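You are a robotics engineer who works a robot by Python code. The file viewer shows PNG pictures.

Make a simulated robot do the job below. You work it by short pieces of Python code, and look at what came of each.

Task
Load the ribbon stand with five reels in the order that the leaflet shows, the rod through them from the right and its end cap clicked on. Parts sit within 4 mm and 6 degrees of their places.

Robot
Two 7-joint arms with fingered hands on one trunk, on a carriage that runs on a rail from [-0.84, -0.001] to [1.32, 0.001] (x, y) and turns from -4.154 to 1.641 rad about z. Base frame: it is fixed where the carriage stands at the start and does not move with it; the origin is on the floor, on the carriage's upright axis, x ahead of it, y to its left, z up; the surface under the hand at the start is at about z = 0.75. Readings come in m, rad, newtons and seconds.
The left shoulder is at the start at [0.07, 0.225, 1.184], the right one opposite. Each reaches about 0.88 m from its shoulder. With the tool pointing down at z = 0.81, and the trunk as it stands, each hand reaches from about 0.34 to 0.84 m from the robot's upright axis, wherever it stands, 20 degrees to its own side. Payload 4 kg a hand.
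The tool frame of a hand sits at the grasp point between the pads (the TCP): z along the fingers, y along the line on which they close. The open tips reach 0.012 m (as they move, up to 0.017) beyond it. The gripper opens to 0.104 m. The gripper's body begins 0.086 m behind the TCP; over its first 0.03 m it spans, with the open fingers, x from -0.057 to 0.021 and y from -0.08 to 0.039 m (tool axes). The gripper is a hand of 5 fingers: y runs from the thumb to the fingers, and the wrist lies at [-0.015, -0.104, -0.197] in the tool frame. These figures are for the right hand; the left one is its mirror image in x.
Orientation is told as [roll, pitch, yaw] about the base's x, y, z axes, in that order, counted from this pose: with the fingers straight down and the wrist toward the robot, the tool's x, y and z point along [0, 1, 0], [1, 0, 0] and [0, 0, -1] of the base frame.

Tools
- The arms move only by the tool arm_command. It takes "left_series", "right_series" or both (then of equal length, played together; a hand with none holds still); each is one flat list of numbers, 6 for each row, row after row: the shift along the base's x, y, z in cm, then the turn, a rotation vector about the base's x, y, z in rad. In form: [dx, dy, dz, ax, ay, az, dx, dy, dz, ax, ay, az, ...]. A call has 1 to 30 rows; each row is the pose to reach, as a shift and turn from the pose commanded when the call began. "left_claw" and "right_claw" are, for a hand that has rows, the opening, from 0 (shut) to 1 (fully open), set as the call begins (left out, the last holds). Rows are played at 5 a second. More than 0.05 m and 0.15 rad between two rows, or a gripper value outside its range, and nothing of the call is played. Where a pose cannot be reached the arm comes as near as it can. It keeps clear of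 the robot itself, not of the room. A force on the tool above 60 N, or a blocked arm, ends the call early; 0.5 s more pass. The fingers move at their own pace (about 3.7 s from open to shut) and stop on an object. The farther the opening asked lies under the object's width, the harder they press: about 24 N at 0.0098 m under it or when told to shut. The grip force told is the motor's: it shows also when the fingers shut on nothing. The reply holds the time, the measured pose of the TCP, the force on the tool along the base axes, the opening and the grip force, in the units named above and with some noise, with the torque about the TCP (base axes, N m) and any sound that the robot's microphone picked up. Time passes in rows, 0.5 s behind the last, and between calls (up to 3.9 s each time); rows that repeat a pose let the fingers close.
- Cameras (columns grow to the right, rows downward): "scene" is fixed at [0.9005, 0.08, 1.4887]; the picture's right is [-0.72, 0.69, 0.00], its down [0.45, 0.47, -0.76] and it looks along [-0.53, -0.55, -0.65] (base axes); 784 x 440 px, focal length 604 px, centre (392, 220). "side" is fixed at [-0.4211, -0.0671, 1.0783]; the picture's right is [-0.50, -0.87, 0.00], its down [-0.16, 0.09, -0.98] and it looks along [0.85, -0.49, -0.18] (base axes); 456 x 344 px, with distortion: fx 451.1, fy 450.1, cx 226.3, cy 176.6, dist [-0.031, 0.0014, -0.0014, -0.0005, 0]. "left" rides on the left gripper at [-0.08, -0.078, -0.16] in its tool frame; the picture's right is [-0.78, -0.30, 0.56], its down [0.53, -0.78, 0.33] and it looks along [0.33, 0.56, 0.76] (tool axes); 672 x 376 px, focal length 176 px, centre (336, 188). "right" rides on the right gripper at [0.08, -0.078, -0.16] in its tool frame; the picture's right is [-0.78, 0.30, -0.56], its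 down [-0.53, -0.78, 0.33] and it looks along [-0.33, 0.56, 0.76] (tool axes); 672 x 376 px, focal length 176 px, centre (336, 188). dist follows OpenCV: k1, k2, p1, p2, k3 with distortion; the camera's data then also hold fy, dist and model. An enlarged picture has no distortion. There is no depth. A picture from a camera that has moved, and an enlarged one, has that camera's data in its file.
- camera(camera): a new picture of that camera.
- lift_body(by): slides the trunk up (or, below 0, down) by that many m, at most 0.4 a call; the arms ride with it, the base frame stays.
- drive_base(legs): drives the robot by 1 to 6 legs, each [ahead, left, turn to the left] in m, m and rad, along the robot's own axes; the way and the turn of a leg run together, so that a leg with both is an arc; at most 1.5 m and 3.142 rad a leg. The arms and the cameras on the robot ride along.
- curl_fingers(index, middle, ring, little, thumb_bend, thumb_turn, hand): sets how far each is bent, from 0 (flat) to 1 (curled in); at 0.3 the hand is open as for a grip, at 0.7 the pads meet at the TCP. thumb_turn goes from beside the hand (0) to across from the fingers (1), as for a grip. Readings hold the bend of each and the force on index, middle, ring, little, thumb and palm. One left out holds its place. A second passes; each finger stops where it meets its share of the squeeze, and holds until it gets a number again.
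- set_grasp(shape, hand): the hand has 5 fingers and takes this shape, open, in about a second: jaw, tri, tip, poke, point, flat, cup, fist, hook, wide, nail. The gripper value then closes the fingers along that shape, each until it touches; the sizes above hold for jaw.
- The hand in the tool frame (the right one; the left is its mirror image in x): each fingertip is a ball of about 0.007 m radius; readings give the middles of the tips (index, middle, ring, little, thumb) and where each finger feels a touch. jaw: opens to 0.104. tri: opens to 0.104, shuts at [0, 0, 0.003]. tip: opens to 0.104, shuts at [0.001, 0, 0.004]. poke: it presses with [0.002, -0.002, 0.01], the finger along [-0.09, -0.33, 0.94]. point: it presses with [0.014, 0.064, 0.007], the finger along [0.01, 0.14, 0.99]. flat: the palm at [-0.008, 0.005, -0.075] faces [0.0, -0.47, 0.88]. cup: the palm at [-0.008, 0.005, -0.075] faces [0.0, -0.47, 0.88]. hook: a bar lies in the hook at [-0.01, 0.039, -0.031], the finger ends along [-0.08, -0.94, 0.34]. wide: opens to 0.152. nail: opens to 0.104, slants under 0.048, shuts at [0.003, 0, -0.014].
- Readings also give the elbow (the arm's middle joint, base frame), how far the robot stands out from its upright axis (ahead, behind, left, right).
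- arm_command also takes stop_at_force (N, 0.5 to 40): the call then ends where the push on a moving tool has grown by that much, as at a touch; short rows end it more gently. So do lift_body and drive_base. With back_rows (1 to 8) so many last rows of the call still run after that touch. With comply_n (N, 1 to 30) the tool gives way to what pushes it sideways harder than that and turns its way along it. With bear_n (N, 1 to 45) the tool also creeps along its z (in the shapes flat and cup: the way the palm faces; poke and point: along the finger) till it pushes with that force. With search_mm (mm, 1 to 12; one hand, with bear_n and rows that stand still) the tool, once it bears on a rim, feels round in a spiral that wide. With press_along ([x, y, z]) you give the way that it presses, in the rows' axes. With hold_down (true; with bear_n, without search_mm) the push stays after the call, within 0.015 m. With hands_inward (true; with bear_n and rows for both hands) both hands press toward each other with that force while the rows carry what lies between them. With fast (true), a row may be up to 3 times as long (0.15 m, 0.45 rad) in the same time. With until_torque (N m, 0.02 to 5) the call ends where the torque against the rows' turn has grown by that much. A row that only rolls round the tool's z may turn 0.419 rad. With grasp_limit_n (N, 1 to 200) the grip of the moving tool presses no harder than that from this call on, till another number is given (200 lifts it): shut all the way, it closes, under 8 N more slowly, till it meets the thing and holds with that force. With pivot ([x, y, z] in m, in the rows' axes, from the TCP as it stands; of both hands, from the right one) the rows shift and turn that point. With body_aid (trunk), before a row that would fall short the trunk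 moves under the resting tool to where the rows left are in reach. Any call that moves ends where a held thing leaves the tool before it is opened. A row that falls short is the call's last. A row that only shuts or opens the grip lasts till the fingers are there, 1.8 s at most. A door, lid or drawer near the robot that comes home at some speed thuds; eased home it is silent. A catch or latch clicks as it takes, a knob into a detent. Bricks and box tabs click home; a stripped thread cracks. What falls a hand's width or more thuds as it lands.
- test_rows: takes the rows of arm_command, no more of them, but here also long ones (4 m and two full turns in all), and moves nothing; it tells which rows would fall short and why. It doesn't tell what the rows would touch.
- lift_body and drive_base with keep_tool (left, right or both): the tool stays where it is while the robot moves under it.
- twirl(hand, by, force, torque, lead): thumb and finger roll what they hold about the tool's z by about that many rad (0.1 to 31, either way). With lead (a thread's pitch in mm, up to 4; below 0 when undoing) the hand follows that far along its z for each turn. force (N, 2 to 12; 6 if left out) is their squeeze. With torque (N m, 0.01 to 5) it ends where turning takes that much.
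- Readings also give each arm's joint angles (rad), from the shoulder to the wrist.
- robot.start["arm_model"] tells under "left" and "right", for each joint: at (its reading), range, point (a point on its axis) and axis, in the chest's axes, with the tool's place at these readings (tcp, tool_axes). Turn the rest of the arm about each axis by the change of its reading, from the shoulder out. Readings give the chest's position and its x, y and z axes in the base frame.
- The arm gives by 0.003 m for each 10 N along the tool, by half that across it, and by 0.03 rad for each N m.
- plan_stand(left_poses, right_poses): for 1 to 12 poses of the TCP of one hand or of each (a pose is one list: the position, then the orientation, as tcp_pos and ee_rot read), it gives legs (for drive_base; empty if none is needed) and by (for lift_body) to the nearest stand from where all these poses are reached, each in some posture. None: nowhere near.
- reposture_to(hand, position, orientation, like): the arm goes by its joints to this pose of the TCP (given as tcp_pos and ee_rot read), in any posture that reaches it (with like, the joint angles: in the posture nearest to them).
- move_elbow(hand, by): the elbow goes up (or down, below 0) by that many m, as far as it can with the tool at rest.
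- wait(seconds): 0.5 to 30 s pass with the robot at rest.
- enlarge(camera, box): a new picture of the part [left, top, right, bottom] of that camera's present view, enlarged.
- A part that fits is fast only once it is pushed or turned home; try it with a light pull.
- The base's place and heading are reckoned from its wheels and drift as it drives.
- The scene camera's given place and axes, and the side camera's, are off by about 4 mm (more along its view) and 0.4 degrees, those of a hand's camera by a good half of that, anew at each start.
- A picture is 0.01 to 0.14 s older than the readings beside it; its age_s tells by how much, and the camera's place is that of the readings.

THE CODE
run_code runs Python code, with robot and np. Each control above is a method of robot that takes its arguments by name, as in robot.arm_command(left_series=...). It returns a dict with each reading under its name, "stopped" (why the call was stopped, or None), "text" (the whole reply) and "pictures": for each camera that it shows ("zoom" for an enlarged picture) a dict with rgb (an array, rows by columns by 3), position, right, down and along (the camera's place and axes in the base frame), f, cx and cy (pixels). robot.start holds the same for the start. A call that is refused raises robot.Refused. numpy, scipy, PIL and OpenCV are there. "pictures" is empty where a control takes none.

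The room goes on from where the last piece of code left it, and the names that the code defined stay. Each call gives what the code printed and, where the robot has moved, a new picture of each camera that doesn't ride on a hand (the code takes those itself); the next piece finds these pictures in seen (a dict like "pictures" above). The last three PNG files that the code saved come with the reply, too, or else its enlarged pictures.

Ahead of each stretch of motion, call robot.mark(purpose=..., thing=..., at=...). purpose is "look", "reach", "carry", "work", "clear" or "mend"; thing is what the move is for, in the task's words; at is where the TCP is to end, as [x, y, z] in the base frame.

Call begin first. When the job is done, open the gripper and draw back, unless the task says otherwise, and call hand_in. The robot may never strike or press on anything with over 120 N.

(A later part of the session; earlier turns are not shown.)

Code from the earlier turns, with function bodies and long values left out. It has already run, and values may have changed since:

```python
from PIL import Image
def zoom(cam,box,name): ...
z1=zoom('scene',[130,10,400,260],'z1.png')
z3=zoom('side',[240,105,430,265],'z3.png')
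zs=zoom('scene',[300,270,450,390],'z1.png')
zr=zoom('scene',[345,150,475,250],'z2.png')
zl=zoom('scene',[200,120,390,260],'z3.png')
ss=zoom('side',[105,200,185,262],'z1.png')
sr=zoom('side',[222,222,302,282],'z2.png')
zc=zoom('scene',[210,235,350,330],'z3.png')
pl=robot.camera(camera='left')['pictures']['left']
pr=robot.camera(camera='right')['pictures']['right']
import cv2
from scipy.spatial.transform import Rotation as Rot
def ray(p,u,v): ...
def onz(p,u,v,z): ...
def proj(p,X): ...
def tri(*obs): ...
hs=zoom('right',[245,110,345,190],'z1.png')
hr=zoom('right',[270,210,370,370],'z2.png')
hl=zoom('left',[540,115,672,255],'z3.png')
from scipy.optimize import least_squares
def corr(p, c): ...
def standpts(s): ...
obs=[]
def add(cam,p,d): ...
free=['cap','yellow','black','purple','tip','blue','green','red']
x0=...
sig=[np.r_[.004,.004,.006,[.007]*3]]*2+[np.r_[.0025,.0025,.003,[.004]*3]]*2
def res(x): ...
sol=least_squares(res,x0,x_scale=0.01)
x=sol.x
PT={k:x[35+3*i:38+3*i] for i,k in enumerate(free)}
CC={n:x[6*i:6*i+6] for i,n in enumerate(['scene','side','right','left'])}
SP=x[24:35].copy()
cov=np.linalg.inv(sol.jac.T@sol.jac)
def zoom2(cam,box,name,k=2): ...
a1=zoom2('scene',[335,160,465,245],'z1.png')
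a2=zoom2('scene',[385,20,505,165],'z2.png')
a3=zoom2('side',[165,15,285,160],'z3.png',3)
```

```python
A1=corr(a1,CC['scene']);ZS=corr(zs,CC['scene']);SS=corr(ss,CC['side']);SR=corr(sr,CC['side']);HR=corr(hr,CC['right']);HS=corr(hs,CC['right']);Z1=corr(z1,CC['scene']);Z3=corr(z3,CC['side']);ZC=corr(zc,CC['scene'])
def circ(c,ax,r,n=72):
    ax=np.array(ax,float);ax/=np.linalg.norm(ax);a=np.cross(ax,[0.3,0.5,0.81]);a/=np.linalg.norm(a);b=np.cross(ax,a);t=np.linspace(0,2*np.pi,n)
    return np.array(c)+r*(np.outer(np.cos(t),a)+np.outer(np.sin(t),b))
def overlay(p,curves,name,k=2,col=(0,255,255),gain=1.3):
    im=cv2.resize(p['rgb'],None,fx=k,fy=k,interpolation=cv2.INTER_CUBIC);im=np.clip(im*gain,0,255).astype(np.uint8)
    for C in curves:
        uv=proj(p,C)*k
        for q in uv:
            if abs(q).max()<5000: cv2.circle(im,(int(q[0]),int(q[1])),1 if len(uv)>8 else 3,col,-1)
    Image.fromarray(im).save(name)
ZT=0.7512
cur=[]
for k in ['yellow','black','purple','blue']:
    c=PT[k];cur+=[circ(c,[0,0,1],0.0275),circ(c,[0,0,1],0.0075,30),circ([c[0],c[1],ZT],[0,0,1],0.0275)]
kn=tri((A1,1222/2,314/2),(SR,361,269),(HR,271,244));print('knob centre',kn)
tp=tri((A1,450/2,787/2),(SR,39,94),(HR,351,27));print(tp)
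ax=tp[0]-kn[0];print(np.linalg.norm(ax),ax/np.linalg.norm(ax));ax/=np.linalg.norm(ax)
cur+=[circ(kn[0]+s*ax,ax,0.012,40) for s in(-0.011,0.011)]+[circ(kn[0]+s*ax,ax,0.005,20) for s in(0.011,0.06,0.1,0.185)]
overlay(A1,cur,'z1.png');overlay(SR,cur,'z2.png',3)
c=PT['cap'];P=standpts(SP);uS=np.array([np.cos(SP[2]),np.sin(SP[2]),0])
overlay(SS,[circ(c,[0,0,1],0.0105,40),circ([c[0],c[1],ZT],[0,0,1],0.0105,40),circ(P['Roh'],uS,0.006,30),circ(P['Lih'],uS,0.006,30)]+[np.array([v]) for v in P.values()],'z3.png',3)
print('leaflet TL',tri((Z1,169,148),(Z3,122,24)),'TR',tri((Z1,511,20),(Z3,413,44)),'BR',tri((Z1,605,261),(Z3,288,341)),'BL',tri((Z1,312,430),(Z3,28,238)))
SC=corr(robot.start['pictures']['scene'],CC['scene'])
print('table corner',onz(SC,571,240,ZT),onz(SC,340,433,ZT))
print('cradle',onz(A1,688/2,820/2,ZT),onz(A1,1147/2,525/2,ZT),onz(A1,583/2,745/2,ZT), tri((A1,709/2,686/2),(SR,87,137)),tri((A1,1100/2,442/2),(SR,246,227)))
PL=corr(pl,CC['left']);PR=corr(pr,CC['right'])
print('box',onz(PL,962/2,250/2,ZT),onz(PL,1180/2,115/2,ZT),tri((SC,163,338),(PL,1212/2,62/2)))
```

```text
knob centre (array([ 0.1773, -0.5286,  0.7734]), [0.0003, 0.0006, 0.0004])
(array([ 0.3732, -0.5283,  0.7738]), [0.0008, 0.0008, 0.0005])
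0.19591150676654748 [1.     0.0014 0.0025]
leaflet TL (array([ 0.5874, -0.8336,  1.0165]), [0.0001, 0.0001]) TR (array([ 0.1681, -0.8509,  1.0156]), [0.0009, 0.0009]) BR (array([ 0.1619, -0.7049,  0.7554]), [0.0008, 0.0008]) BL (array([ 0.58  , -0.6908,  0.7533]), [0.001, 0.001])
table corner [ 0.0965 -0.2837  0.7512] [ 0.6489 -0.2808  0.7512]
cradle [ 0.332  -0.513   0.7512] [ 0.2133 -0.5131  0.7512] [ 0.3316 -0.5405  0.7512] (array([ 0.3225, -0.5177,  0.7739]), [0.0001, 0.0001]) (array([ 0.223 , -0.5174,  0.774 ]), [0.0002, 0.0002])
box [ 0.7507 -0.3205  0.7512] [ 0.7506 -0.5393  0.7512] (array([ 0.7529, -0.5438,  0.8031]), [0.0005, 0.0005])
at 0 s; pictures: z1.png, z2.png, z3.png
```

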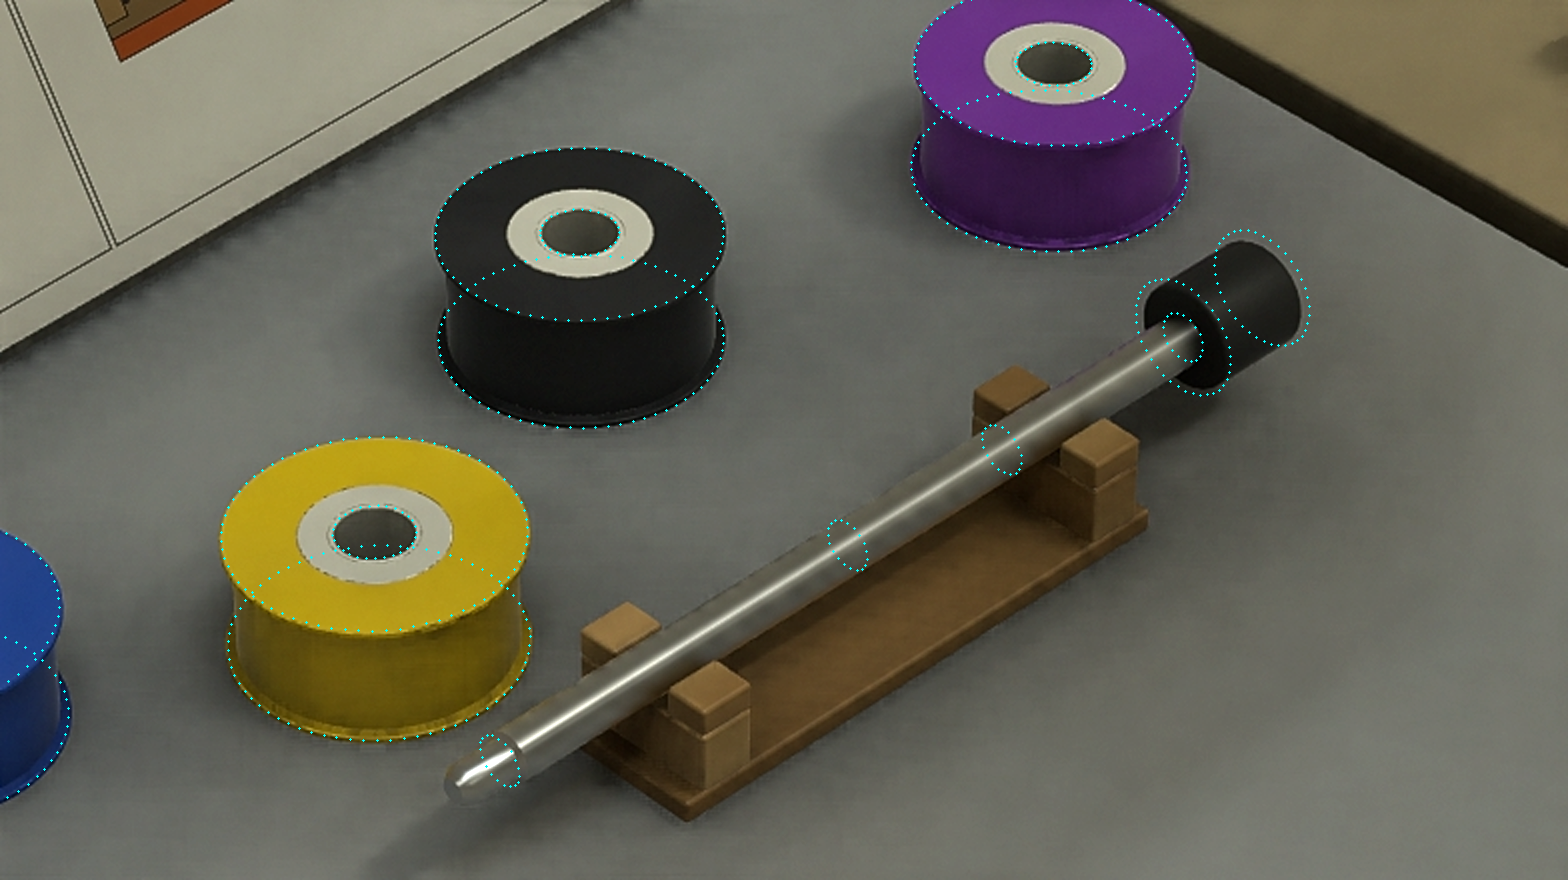

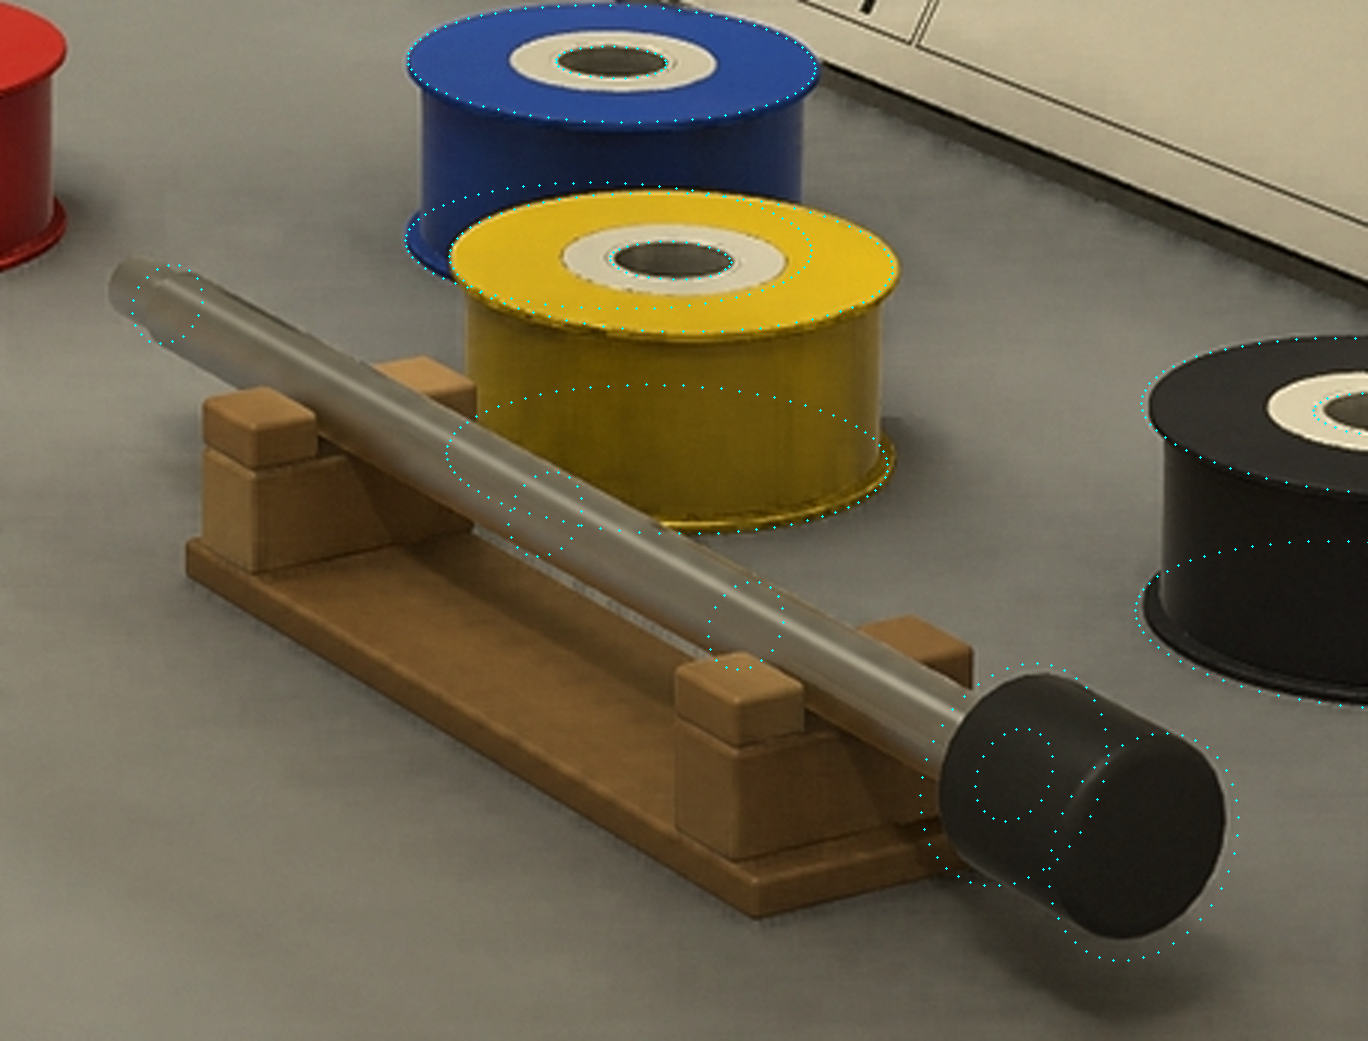

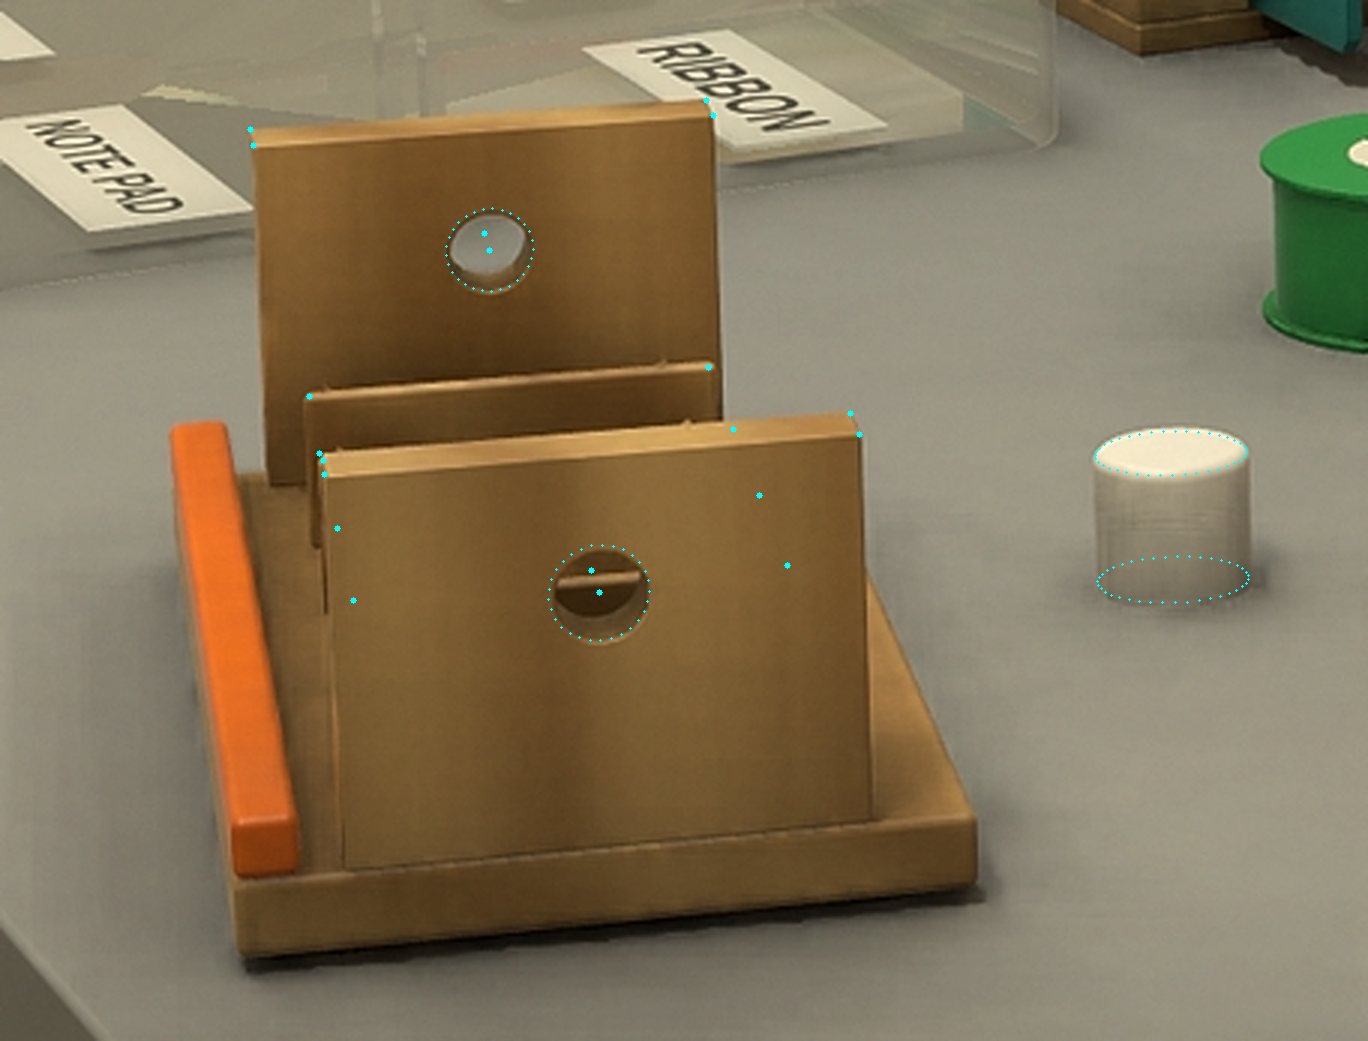

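```python
ZT=0.752
AM=robot.start['arm_model']
R0=np.array([[0,1,0],[1,0,0],[0,0,-1.]]).T
def rpy2R(e): return Rot.from_euler('xyz',e).as_matrix()@R0
def R2rpy(R): return Rot.from_matrix(R@R0.T).as_euler('xyz')
def rv(v): return Rot.from_rotvec(v).as_matrix()
def Rz(a): return rv([0,0,a])
def rodr(a,t):
    K=np.array([[0,-a[2],a[1]],[a[2],0,-a[0]],[-a[1],a[0],0]]);return np.eye(3)+np.sin(t)*K+(1-np.cos(t))*K@K
MOD={}
for h in('left','right'):
    m=AM[h];ax=np.array(m['axis']);ax/=np.linalg.norm(ax,axis=1)[:,None]
    MOD[h]=(np.array(m['at']),np.array(m['point']),ax,np.array(m['tcp']),np.array(m['tool_axes']).T,np.array(m['range']))
def fk(h,q):
    at,pt,ax,tcp,Rt,rg=MOD[h];R=np.eye(3);t=np.zeros(3);Ps=[];As=[]
    for i in range(7):
        Ps.append(R@pt[i]+t);As.append(R@ax[i])
        Ri=rodr(ax[i],q[i]-at[i]);t=t+R@(pt[i]-Ri@pt[i]);R=R@Ri
    return R@tcp+t,R@Rt,np.array(Ps),np.array(As)
def ik(h,p,R,q0,it=60,ns=0.05):
    rg=MOD[h][5];q=np.array(q0,float);mid=rg.mean(1);hw=(rg[:,1]-rg[:,0])/2
    for k in range(it):
        pp,RR,Ps,As=fk(h,q)
        e=np.r_[p-pp,0.3*Rot.from_matrix(R@RR.T).as_rotvec()]
        J=np.r_[np.cross(As,pp-Ps).T,0.3*As.T]
        Ji=J.T@np.linalg.inv(J@J.T+1e-4*np.eye(6))
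        dq=Ji@e
        if k<it-8: dq+=(np.eye(7)-Ji@J)@(-ns*4*((q-mid)/hw)**3/hw)
        n=abs(dq).max()
        if n>0.4:dq*=0.4/n
        q=np.clip(q+dq,rg[:,0]+0.02,rg[:,1]-0.02)
    return q,np.linalg.norm(e)
def tochest(p,R,st):
    xb,psi,zc=st;Q=Rz(psi).T;return Q@(np.array(p)-[xb,0,zc]),Q@R
d2r=np.pi/180
def handR(h,ahead,tiltA):
    # ahead: direction of tool y in the plane (rad); tiltA>0: little finger side down
    s=1 if h=='right' else -1
    return Rz(ahead)@rv([s*tiltA,0,0])@R0
print(handR('right',0,35*d2r))
th=SP[2];uS=np.array([np.cos(th),np.sin(th),0]);vS=np.array([-np.sin(th),np.cos(th),0]);wS=np.array([0,0,1.]);OS=np.array([SP[0],SP[1],SP[3]-SP[7]])
ahS=th-np.pi/2
def slot(k): return OS+(2-k)*0.031*uS
def pk(k): return np.r_[PT[k][:2],ZT+0.016]
poses={'right':[('purple',pk('purple'),handR('right',-85*d2r,35*d2r)),('s4',slot(4),handR('right',ahS,-55*d2r)),('blue',pk('blue'),handR('right',-65*d2r,35*d2r)),('s3',slot(3),handR('right',ahS,-55*d2r)),
 ('rod',[0.25,-0.5285,0.777],handR('right',-90*d2r,0)),('rod0',OS-0.22*uS,handR('right',ahS,0)),('rod1',OS-0.1*uS,handR('right',ahS,0))],
 'left':[('red',pk('red'),handR('left',-100*d2r,35*d2r)),('s0',slot(0),handR('left',ahS,-55*d2r)),('yellow',pk('yellow'),handR('left',-135*d2r,35*d2r)),('s1',slot(1),handR('left',ahS,-55*d2r)),('green',pk('green'),handR('left',-100*d2r,35*d2r)),('s2',slot(2),handR('left',ahS,-55*d2r)),
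 ('cap',pk('cap'),handR('left',-150*d2r,-35*d2r)),('cap1',OS+0.1*uS,handR('left',ahS,55*d2r))]}
qn={'left':np.array([0.5,0.7,-0.6,1.6,0.5,0,0.5]),'right':np.array([0.5,0.7,-0.6,1.6,0.5,0,0.5])}
import time
t0=time.time()
for st in [(0.45,-np.pi/2,1.18),(0.5,-np.pi/2,1.3),(0.55,-1.8,1.3),(0.5,-1.7,1.4)]:
    print(st)
    for h in poses:
        for n,p,R in poses[h]:
            q,e=ik(h,*tochest(p,R,st),qn[h]);rg=MOD[h][5];Ps=fk(h,q)[2]
            print(' ',h[0],n.ljust(7),q.round(2),round(e,4),'marg',np.minimum(q-rg[:,0],rg[:,1]-q).min().round(2),'elb',Ps[3].round(2),'wr',Ps[5].round(2))
print(time.time()-t0)
r=robot.plan_stand(left_poses=[list(map(float,np.r_[p,R2rpy(R)])) for n,p,R in poses['left']],right_poses=[list(map(float,np.r_[p,R2rpy(R)])) for n,p,R in poses['right']]);print(r['text'])
```

```text
[[ 0.      1.      0.    ]
 [ 0.8192  0.      0.5736]
 [ 0.5736  0.     -0.8192]]
(0.45, -1.5707963267948966, 1.18)
  r purple  [ 0.58  0.9  -0.79  1.28  1.73 -0.67 -0.06] 0.0 marg 1.13 elb [ 0.2  -0.48 -0.18] wr [ 0.51 -0.44 -0.26]
  r s4      [ 0.02 -0.38 -0.89  1.46 -1.37 -1.99  0.38] 0.0071 marg 0.02 elb [ 0.09 -0.08 -0.31] wr [ 0.29  0.16 -0.27]
  r blue    [ 0.85  0.44 -1.07  1.13  1.52 -0.72  0.05] 0.0 marg 0.84 elb [ 0.31 -0.35 -0.2 ] wr [ 0.59 -0.19 -0.26]
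  r s3      [ 0.09 -0.38 -0.91  1.33 -1.33 -1.99  0.43] 0.0398 marg 0.02 elb [ 0.11 -0.08 -0.31] wr [ 0.3   0.18 -0.29]
  r rod     [ 0.36  0.65 -0.66  1.93  0.3  -1.29  0.77] 0.0 marg 0.59 elb [ 0.18 -0.42 -0.25] wr [ 0.42 -0.22 -0.21]
  r rod0    [-0.34  0.36 -0.54  2.49 -0.37 -1.59  0.8 ] 0.0028 marg 0.02 elb [-0.02 -0.33 -0.31] wr [ 0.21 -0.15 -0.19]
  r rod1    [-0.16  0.04 -0.79  2.26 -0.62 -1.7   0.79] 0.0 marg 0.25 elb [ 0.03 -0.23 -0.34] wr [ 0.24 -0.03 -0.19]
  l red     [ 0.48  0.5  -0.84  1.66  0.75 -0.78  0.78] 0.0 marg 0.85 elb [ 0.22  0.38 -0.26] wr [ 0.46  0.16 -0.26]
  l s0      [-0.16  0.01 -0.84  2.   -1.18 -1.55  0.04] 0.0 marg 0.41 elb [ 0.03  0.21 -0.34] wr [ 0.24 -0.01 -0.26]
  l yellow  [ 0.94  0.09 -1.14  0.86  1.62 -0.86 -0.23] 0.0 marg 0.49 elb [ 0.35  0.24 -0.19] wr [ 0.6   0.05 -0.26]
  l s1      [-0.15 -0.05 -0.89  1.94 -1.23 -1.59  0.06] 0.0 marg 0.35 elb [ 0.03  0.19 -0.34] wr [ 0.24 -0.04 -0.26]
  l green   [ 0.56  0.87 -0.93  1.6   1.32 -0.57  0.4 ] 0.0 marg 0.91 elb [ 0.2   0.47 -0.19] wr [ 0.47  0.32 -0.26]
  l s2      [-0.14 -0.11 -0.94  1.87 -1.27 -1.62  0.09] 0.0 marg 0.3 elb [ 0.03  0.17 -0.33] wr [ 0.23 -0.07 -0.26]
  l cap     [ 0.35  0.56 -1.04  2.08 -0.02 -1.11 -0.02] 0.0 marg 0.44 elb [ 0.18  0.39 -0.28] wr [ 0.32  0.11 -0.24]
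  l cap1    [-0.01  1.06 -0.62  1.95  1.89 -0.4  -0.04] 0.0 marg 0.56 elb [ 0.08  0.52 -0.18] wr [ 0.33  0.34 -0.28]
(0.5, -1.5707963267948966, 1.3)
  r purple  [ 0.94  0.74 -1.8   0.65  0.04  0.64  2.05] 0.0 marg 0.62 elb [ 0.28 -0.44 -0.16] wr [ 0.51 -0.49 -0.38]
  r s4      [-0.   -0.26 -0.82  1.27 -1.22 -1.83  0.67] 0.0 marg 0.14 elb [ 0.08 -0.12 -0.32] wr [ 0.29  0.12 -0.38]
  r blue    [ 1.06  0.31 -1.99  0.62 -0.06  0.55  2.16] 0.0 marg 0.58 elb [ 0.35 -0.31 -0.17] wr [ 0.59 -0.24 -0.38]
  r s3      [ 0.07 -0.32 -0.86  1.14 -1.17 -1.86  0.72] 0.0 marg 0.08 elb [ 0.11 -0.1  -0.32] wr [ 0.3   0.15 -0.38]
  r rod     [ 0.19  0.6  -0.57  1.63  0.23 -0.93  0.64] 0.0 marg 0.89 elb [ 0.14 -0.41 -0.28] wr [ 0.42 -0.27 -0.33]
  r rod0    [-0.48  0.48 -0.41  2.18 -0.33 -1.12  0.96] 0.0 marg 0.33 elb [-0.06 -0.37 -0.28] wr [ 0.21 -0.2  -0.31]
  r rod1    [-0.24  0.26 -0.71  2.04 -0.51 -1.33  1.02] 0.0 marg 0.47 elb [ 0.   -0.3  -0.33] wr [ 0.24 -0.08 -0.31]
  l red     [ 0.44  0.29 -0.92  1.26  0.71 -0.51  0.64] 0.0 marg 0.69 elb [ 0.22  0.31 -0.29] wr [ 0.46  0.11 -0.38]
  l s0      [-0.08 -0.04 -0.92  1.52 -1.19 -1.49  0.43] 0.0 marg 0.36 elb [ 0.05  0.2  -0.34] wr [ 0.24 -0.06 -0.38]
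  l yellow  [ 0.89 -0.31 -0.94  0.09  1.77 -0.8  -0.86] 0.047 marg 0.05 elb [ 0.33  0.1  -0.19] wr [ 0.56 -0.   -0.38]
  l s1      [-0.06 -0.1  -0.96  1.45 -1.21 -1.53  0.46] 0.0 marg 0.3 elb [ 0.06  0.17 -0.34] wr [ 0.24 -0.09 -0.38]
  l green   [ 0.5   0.62 -1.    1.27  1.37 -0.4   0.16] 0.0 marg 1.02 elb [ 0.22  0.41 -0.25] wr [ 0.47  0.27 -0.38]
  l s2      [-0.04 -0.17 -1.    1.36 -1.22 -1.56  0.49] 0.0 marg 0.23 elb [ 0.07  0.15 -0.33] wr [ 0.23 -0.12 -0.38]
  l cap     [ 0.21  0.34 -1.05  1.67 -0.27 -0.84  0.03] 0.0 marg 0.74 elb [ 0.15  0.32 -0.32] wr [ 0.32  0.06 -0.36]
  l cap1    [ 0.62  0.91 -1.65  1.61  0.67  0.25  1.27] 0.0 marg 0.9 elb [ 0.2   0.48 -0.18] wr [ 0.33  0.29 -0.4 ]
(0.55, -1.8, 1.3)
  r purple  [ 1.09  0.45 -2.13  0.45  0.21  0.76  2.05] 0.0312 marg 0.42 elb [ 0.34 -0.36 -0.16] wr [ 0.59 -0.39 -0.36]
  r s4      [ 0.01 -0.24 -0.92  1.27 -1.21 -1.71  0.6 ] 0.0 marg 0.16 elb [ 0.08 -0.13 -0.33] wr [ 0.26  0.13 -0.38]
  r blue    [ 1.   -0.08 -2.09  0.05 -0.04  0.9   2.16] 0.0325 marg 0.02 elb [ 0.35 -0.18 -0.19] wr [ 0.62 -0.16 -0.36]
  r s3      [ 0.06 -0.31 -0.97  1.15 -1.18 -1.75  0.65] 0.0 marg 0.09 elb [ 0.1  -0.11 -0.32] wr [ 0.27  0.16 -0.38]
  r rod     [ 0.46  0.51 -0.83  1.42  0.38 -0.84  0.5 ] 0.0 marg 0.91 elb [ 0.22 -0.38 -0.27] wr [ 0.48 -0.21 -0.33]
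  r rod0    [-0.26  0.54 -0.53  2.1  -0.14 -1.09  0.8 ] 0.0 marg 0.42 elb [ 0.01 -0.39 -0.29] wr [ 0.26 -0.2  -0.31]
  r rod1    [-0.12  0.29 -0.78  1.99 -0.36 -1.27  0.88] 0.0 marg 0.52 elb [ 0.05 -0.31 -0.33] wr [ 0.26 -0.08 -0.31]
  l red     [ 0.26  0.34 -0.68  1.4   0.47 -0.55  0.81] 0.0 marg 0.74 elb [ 0.17  0.33 -0.31] wr [ 0.44  0.17 -0.38]
  l s0      [-0.1  -0.08 -0.83  1.51 -1.21 -1.61  0.5 ] 0.0 marg 0.33 elb [ 0.05  0.18 -0.34] wr [ 0.26 -0.05 -0.38]
  l yellow  [ 0.9  -0.17 -0.75  0.12  1.67 -0.74 -0.8 ] 0.0018 marg 0.09 elb [ 0.34  0.16 -0.19] wr [ 0.6   0.09 -0.38]
  l s1      [-0.06 -0.14 -0.87  1.43 -1.22 -1.65  0.53] 0.0 marg 0.27 elb [ 0.06  0.16 -0.33] wr [ 0.26 -0.08 -0.38]
  l green   [ 0.24  0.74 -0.76  1.46  1.   -0.36  0.55] 0.0 marg 1.06 elb [ 0.15  0.44 -0.25] wr [ 0.41  0.32 -0.38]
  l s2      [-0.02 -0.2  -0.91  1.33 -1.22 -1.68  0.56] 0.0 marg 0.2 elb [ 0.08  0.14 -0.33] wr [ 0.26 -0.11 -0.38]
  l cap     [ 0.11  0.36 -0.93  1.73 -0.4  -0.93  0.16] 0.0 marg 0.76 elb [ 0.12  0.33 -0.32] wr [ 0.31  0.08 -0.36]
  l cap1    [ 0.1   0.97 -1.1   1.73  0.92  0.16  0.9 ] 0.0 marg 0.78 elb [ 0.1  0.5 -0.2] wr [ 0.27  0.31 -0.4 ]
(0.5, -1.7, 1.4)
  r purple  [ 0.84  0.27 -2.29  0.05  0.54  0.87  1.96] 0.0713 marg 0.02 elb [ 0.31 -0.3  -0.23] wr [ 0.54 -0.39 -0.43]
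  r s4      [ 0.2  -0.38 -0.99  0.59 -0.99 -1.65  1.07] 0.0113 marg 0.02 elb [ 0.14 -0.08 -0.3 ] wr [ 0.27  0.15 -0.49]
  r blue    [ 1.06  0.   -2.48  0.45  0.63  0.59  1.89] 0.0868 marg 0.08 elb [ 0.36 -0.21 -0.18] wr [ 0.57 -0.14 -0.41]
  r s3      [ 0.3  -0.38 -1.1   0.36 -0.84 -1.64  1.17] 0.1043 marg 0.02 elb [ 0.17 -0.08 -0.29] wr [ 0.29  0.11 -0.52]
  r rod     [ 0.32  0.36 -0.71  1.16  0.17 -0.64  0.55] 0.0 marg 0.76 elb [ 0.19 -0.33 -0.3 ] wr [ 0.45 -0.21 -0.43]
  r rod0    [-0.33  0.37 -0.53  1.79 -0.4  -0.87  0.96] 0.0 marg 0.72 elb [-0.02 -0.34 -0.31] wr [ 0.23 -0.17 -0.41]
  r rod1    [-0.15  0.2  -0.8   1.65 -0.56 -1.06  1.13] 0.0 marg 0.6 elb [ 0.03 -0.28 -0.33] wr [ 0.25 -0.05 -0.41]
  l red     [ 0.45  0.3  -1.05  0.91  1.1  -0.16  0.35] 0.0 marg 0.7 elb [ 0.22  0.31 -0.29] wr [ 0.44  0.17 -0.48]
  l s0      [-0.05 -0.05 -0.85  1.17 -1.19 -1.41  0.76] 0.0 marg 0.35 elb [ 0.07  0.19 -0.34] wr [ 0.25 -0.03 -0.48]
  l yellow  [ 1.05 -0.12 -2.47  0.45  0.58  0.54  1.93] 0.0947 marg 0.09 elb [ 0.35  0.17 -0.18] wr [ 0.55  0.06 -0.41]
  l s1      [-0.02 -0.11 -0.89  1.09 -1.19 -1.45  0.79] 0.0 marg 0.29 elb [ 0.08  0.17 -0.34] wr [ 0.25 -0.06 -0.48]
  l green   [ 0.72  0.6  -1.73  0.91  0.65  0.24  1.36] 0.0 marg 0.84 elb [ 0.26  0.4  -0.22] wr [ 0.44  0.33 -0.48]
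  l s2      [ 0.02 -0.18 -0.93  0.99 -1.19 -1.49  0.83] 0.0 marg 0.22 elb [ 0.09  0.15 -0.33] wr [ 0.24 -0.09 -0.48]
  l cap     [ 0.08  0.28 -0.89  1.37 -0.55 -0.57  0.22] 0.0 marg 0.68 elb [ 0.11  0.3  -0.33] wr [ 0.31  0.1  -0.46]
  l cap1    [ 0.32  0.78 -1.41  1.24  0.48  0.46  1.36] 0.0 marg 1.16 elb [ 0.15  0.45 -0.24] wr [ 0.29  0.33 -0.5 ]
0.7625129222869873
legs: [[0.5241, 0.0005, 0.0], [0.0, 0.0, -1.571]]
by: -0.4
at 0 s; pictures: scene, side
```

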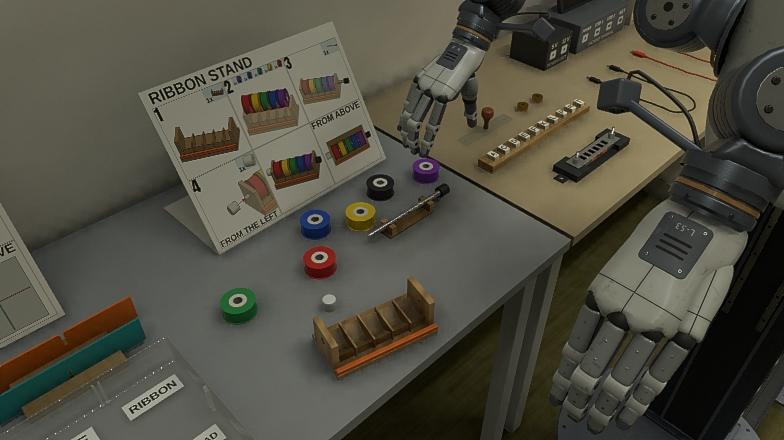

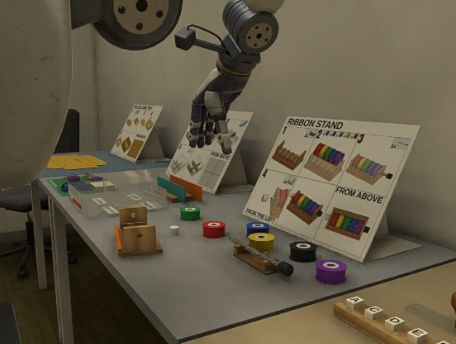

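```python
robot.mark(purpose='reach',thing='purple reel',at=[0.145,-0.603,0.765])
r=robot.set_grasp(shape='tip',hand='left');print(r['text']);LAST=r
b1=zoom2('scene',[520,180,784,440],'z1.png')
b2=zoom2('side',[165,40,285,160],'z2.png',3)
b3=zoom2('left',[220,130,400,300],'z3.png')
```

```text
time: 0.9
left_tcp_pos: [0.5604, -0.0166, 1.087]
left_ee_rot: [-0.001, 0.001, -0.002]
left_force: [1.1, -0.6, -1.1]
left_moment: [-0.04, -0.02, 0.01]
left_width: 0.103
left_grip_force: 0.1
left_shape: tip
left_bend: [0.31, 0.9, 0.92, 0.92, 0.3, 0.97]
left_finger forces: [0.0, 0.0, 0.0, 0.0, 0.0, 0.0]
left_fingertips: [[-0.0008, 0.0582, 0.0032], [0.0086, -0.0045, -0.042], [0.0249, -0.0077, -0.0496], [0.0367, -0.0091, -0.0566], [-0.0006, -0.0594, 0.0016]]
left_joint angles: [1.386, 0.194, -1.045, 1.724, 0.763, -1.899, 1.162]
left_elbow: [0.4052, 0.2706, 1.1345]
right_tcp_pos: [0.2817, -0.4367, 0.9861]
right_ee_rot: [0.001, 0.0, 0.001]
right_force: [0.5, 0.1, -0.3]
right_moment: [0.0, 0.0, -0.02]
right_width: 0.1037
right_grip_force: 0.1
right_shape: jaw
right_bend: [0.3, 0.3, 0.3, 0.3, 0.3, 0.97]
right_finger forces: [0.0, 0.0, 0.0, 0.0, 0.1, 0.1]
right_fingertips: [[0.0062, 0.0576, 0.0032], [-0.011, 0.0585, 0.0043], [-0.0274, 0.0589, 0.0003], [-0.0432, 0.0575, -0.0195], [-0.0007, -0.0586, 0.0018]]
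right_joint angles: [0.38, 2.522, -1.126, 2.484, 0.428, -0.01, 1.503]
right_elbow: [-0.0193, -0.4362, 1.4336]
trunk travel left (down, up): [-0.679, 0.261]
robot x, y, heading: [-0.0031, 0.0001, -0.002]
stands out: [1.54, 1.06, 0.34, 0.512]
chest position: [0.0006, -0.0005, 1.1831]
chest axes: [[1.0, 0.0, 0.0], [0.0, 1.0, 0.0], [0.0, 0.0, 1.0]]
at 1 s; pictures: scene, side, z1.png, z2.png, z3.png
```

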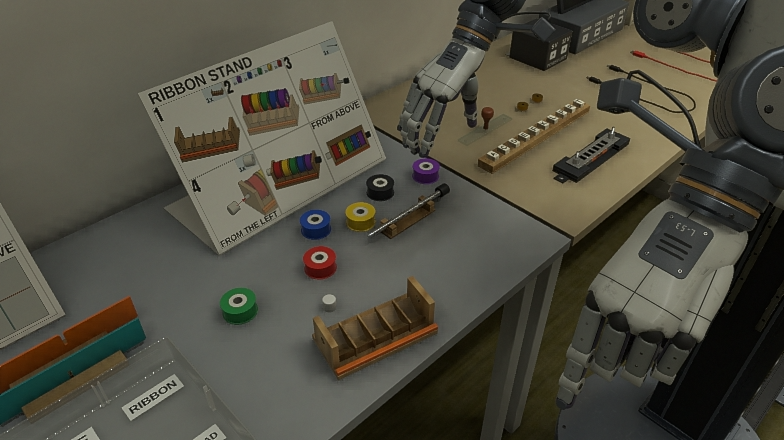

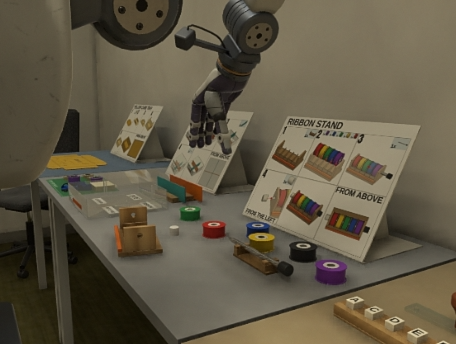

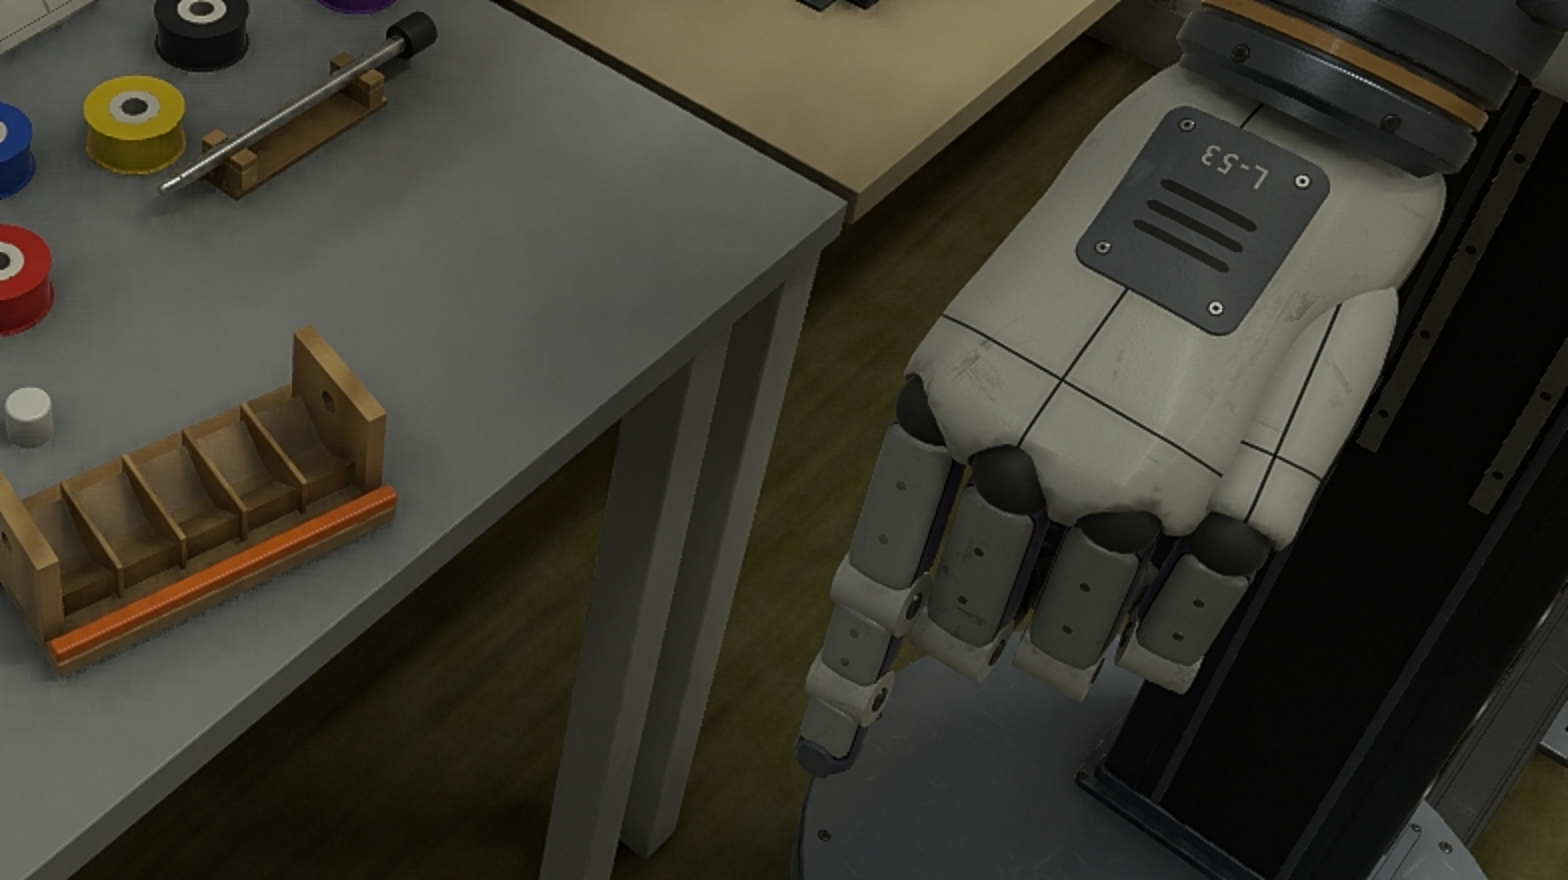

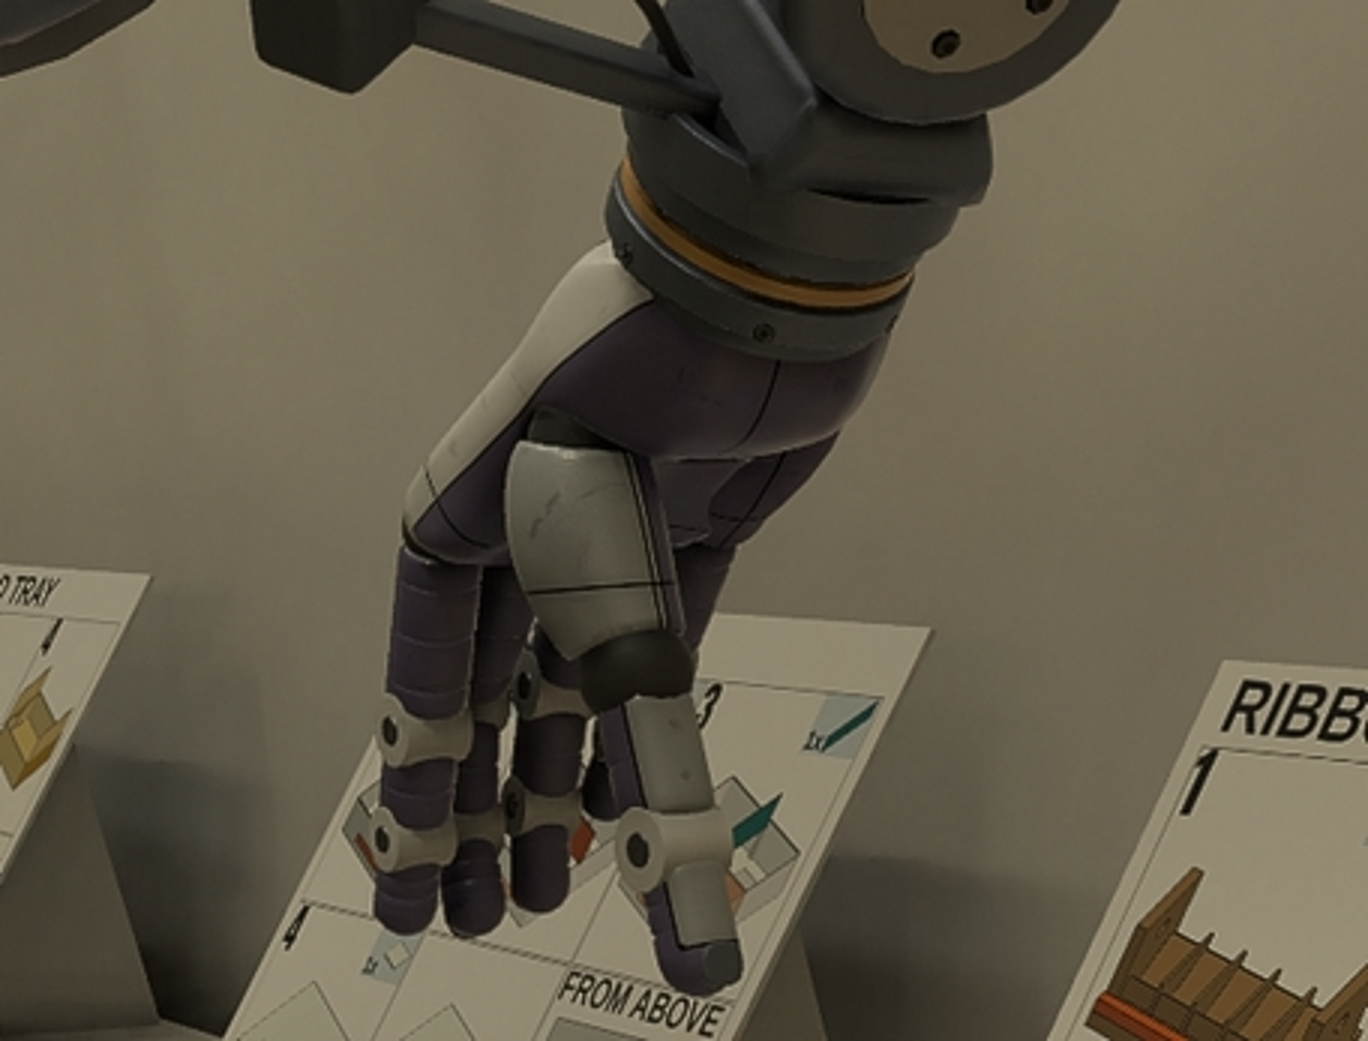

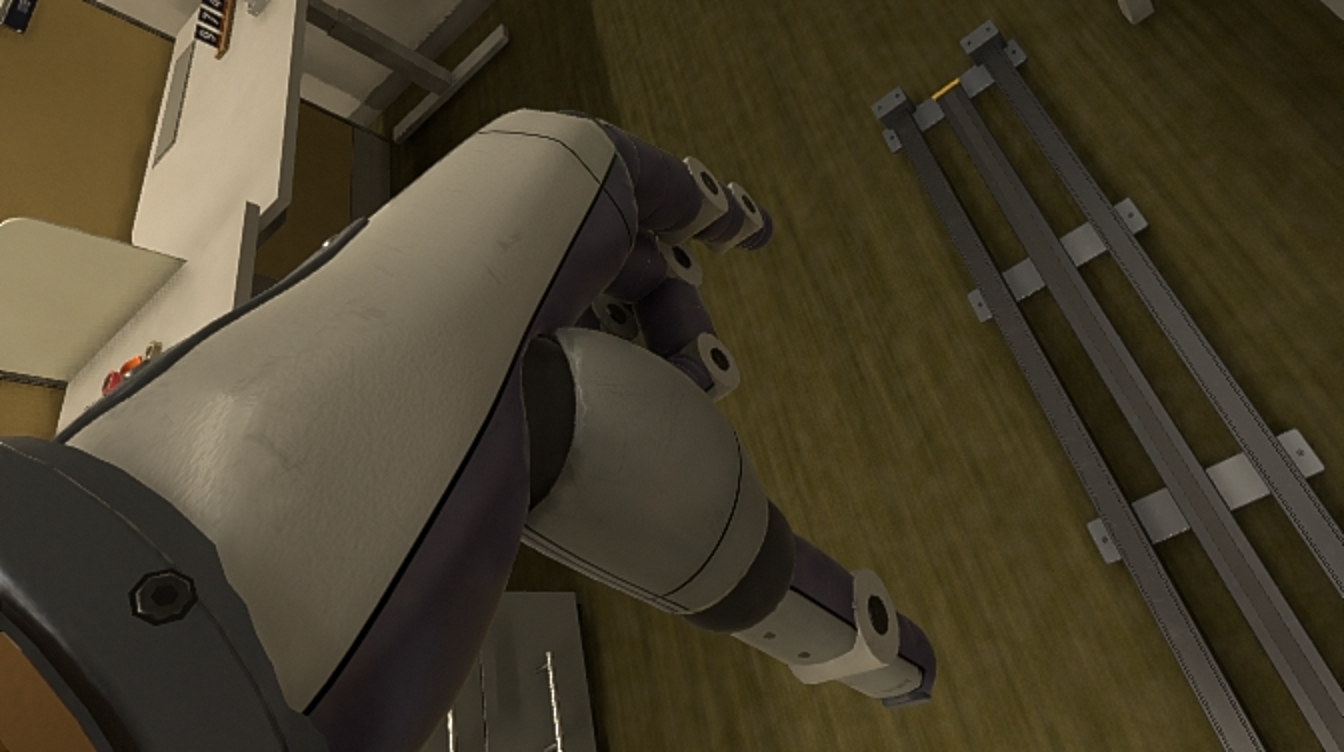

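```python
def pose(r,h): return np.array(r[h+'_tcp_pos']),rpy2R(r[h+'_ee_rot'])
def totool(p,pos,R):
    q=dict(p);q['position']=R.T@(p['position']-pos)
    for k in('right','down','along'):q[k]=R.T@p[k]
    return q
def onx(p,u,v,x):
    o,d=ray(p,u,v);return o+d*(x-o[0])/d[0]
B1=totool(corr(b1,CC['scene']),*pose(LAST,'left'));B3=totool(b3,*pose(LAST,'left'))
print('tips in B1',proj(B1,LAST['left_fingertips'])*2);print('tips in B3',proj(B3,LAST['left_fingertips'])*2)
for n,uv,x in [('iPIP',(709,182),-0.0165),('iDIP',(748,202),-0.012),('mPIP',(682,259),-0.001),('mDIP',(719,358),0.0),('tIP',(877,614),-0.013),('tMCP',(735,570),-0.006),('tCMC',(545,410),-0.009)]:
    print(n,onx(B3,uv[0]/2,uv[1]/2,x))
for n,uv,x in [('iPIP',(915,604),0.0),('iDIP',(880,700),0.004),('mPIP',(998,655),0.016),('rPIP',(1099,672),0.034),('lPIP',(1162,665),0.042),('iMCP',(925,405),-0.014),('mMCP',(1008,478),0.006),('rMCP',(1118,520),0.026),('lMCP',(1230,540),0.046)]:
    print(n,onx(B1,uv[0]/2,uv[1]/2,x))
B2=totool(corr(b2,CC['side']),*pose(LAST,'right'));A2=totool(corr(a2,CC['scene']),*pose(LAST,'right'));A3=totool(corr(a3,CC['side']),*pose(LAST,'right'))
for n,a,b in [('iPIP face',(735,667),(389,732)),('iDIP face',(698,760),(383,842)),('tIP face',(969,578),(638,850)),('tMCP',(933,480),(636,675)),('ttip',(947,625),(702,957)),('itip',(660,810),(405,905))]:
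    print(n,tri((A2,a[0]/2,a[1]/2),(B2,b[0]/3,b[1]/3)))
print('cam body',tri((A2,1380/2,62/2),(A3,398/3,170/3)))
print('orange ring',tri((A2,962/2,70/2),(A3,748/3,365/3)))
```

```text
tips in B1 [[ 839.0617  746.9256]
 [1069.5509  491.4034]
 [1153.7405  502.6749]
 [1217.7418  509.0422]
 [1100.612   466.8674]]
tips in B3 [[738.7683 237.3669]
 [650.2732 417.5386]
 [569.9363 462.2265]
 [503.8242 490.2306]
 [881.6807 672.9803]]
iPIP [-0.0165  0.0481 -0.0326]
iDIP [-0.012   0.0587 -0.0064]
mPIP [-0.001   0.0362 -0.0293]
mDIP [ 0.      0.0099 -0.024 ]
tIP [-0.013  -0.052  -0.0163]
tMCP [-0.006  -0.0418 -0.0471]
tCMC [-0.009  -0.0213 -0.0867]
iPIP [ 0.      0.0436 -0.0367]
iDIP [ 0.004   0.057  -0.0188]
mPIP [ 0.016   0.029  -0.0202]
rPIP [ 0.034   0.018  -0.0215]
lPIP [ 0.042   0.0018 -0.0165]
iMCP [-0.014   0.0356 -0.0833]
mMCP [ 0.006   0.033  -0.0749]
rMCP [ 0.026   0.0213 -0.0693]
lMCP [ 0.046   0.0198 -0.0796]
iPIP face (array([ 0.0165,  0.046 , -0.0355]), [0.0006, 0.0006])
iDIP face (array([ 0.0139,  0.0546, -0.0115]), [0.0008, 0.0008])
tIP face (array([ 0.0101, -0.0508, -0.0184]), [0.0003, 0.0003])
tMCP (array([ 0.0046, -0.0387, -0.0501]), [0.0007, 0.0007])
ttip (array([-0.0003, -0.057 ,  0.0024]), [0.0, 0.0])
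itip (array([0.0067, 0.0599, 0.0034]), [0.0002, 0.0002])
cam body (array([ 0.0857, -0.0825, -0.1694]), [0.0002, 0.0002])
orange ring (array([-0.0133, -0.0592, -0.1396]), [0.0048, 0.0048])
at 1 s; pictures: none, as the robot has not moved
```

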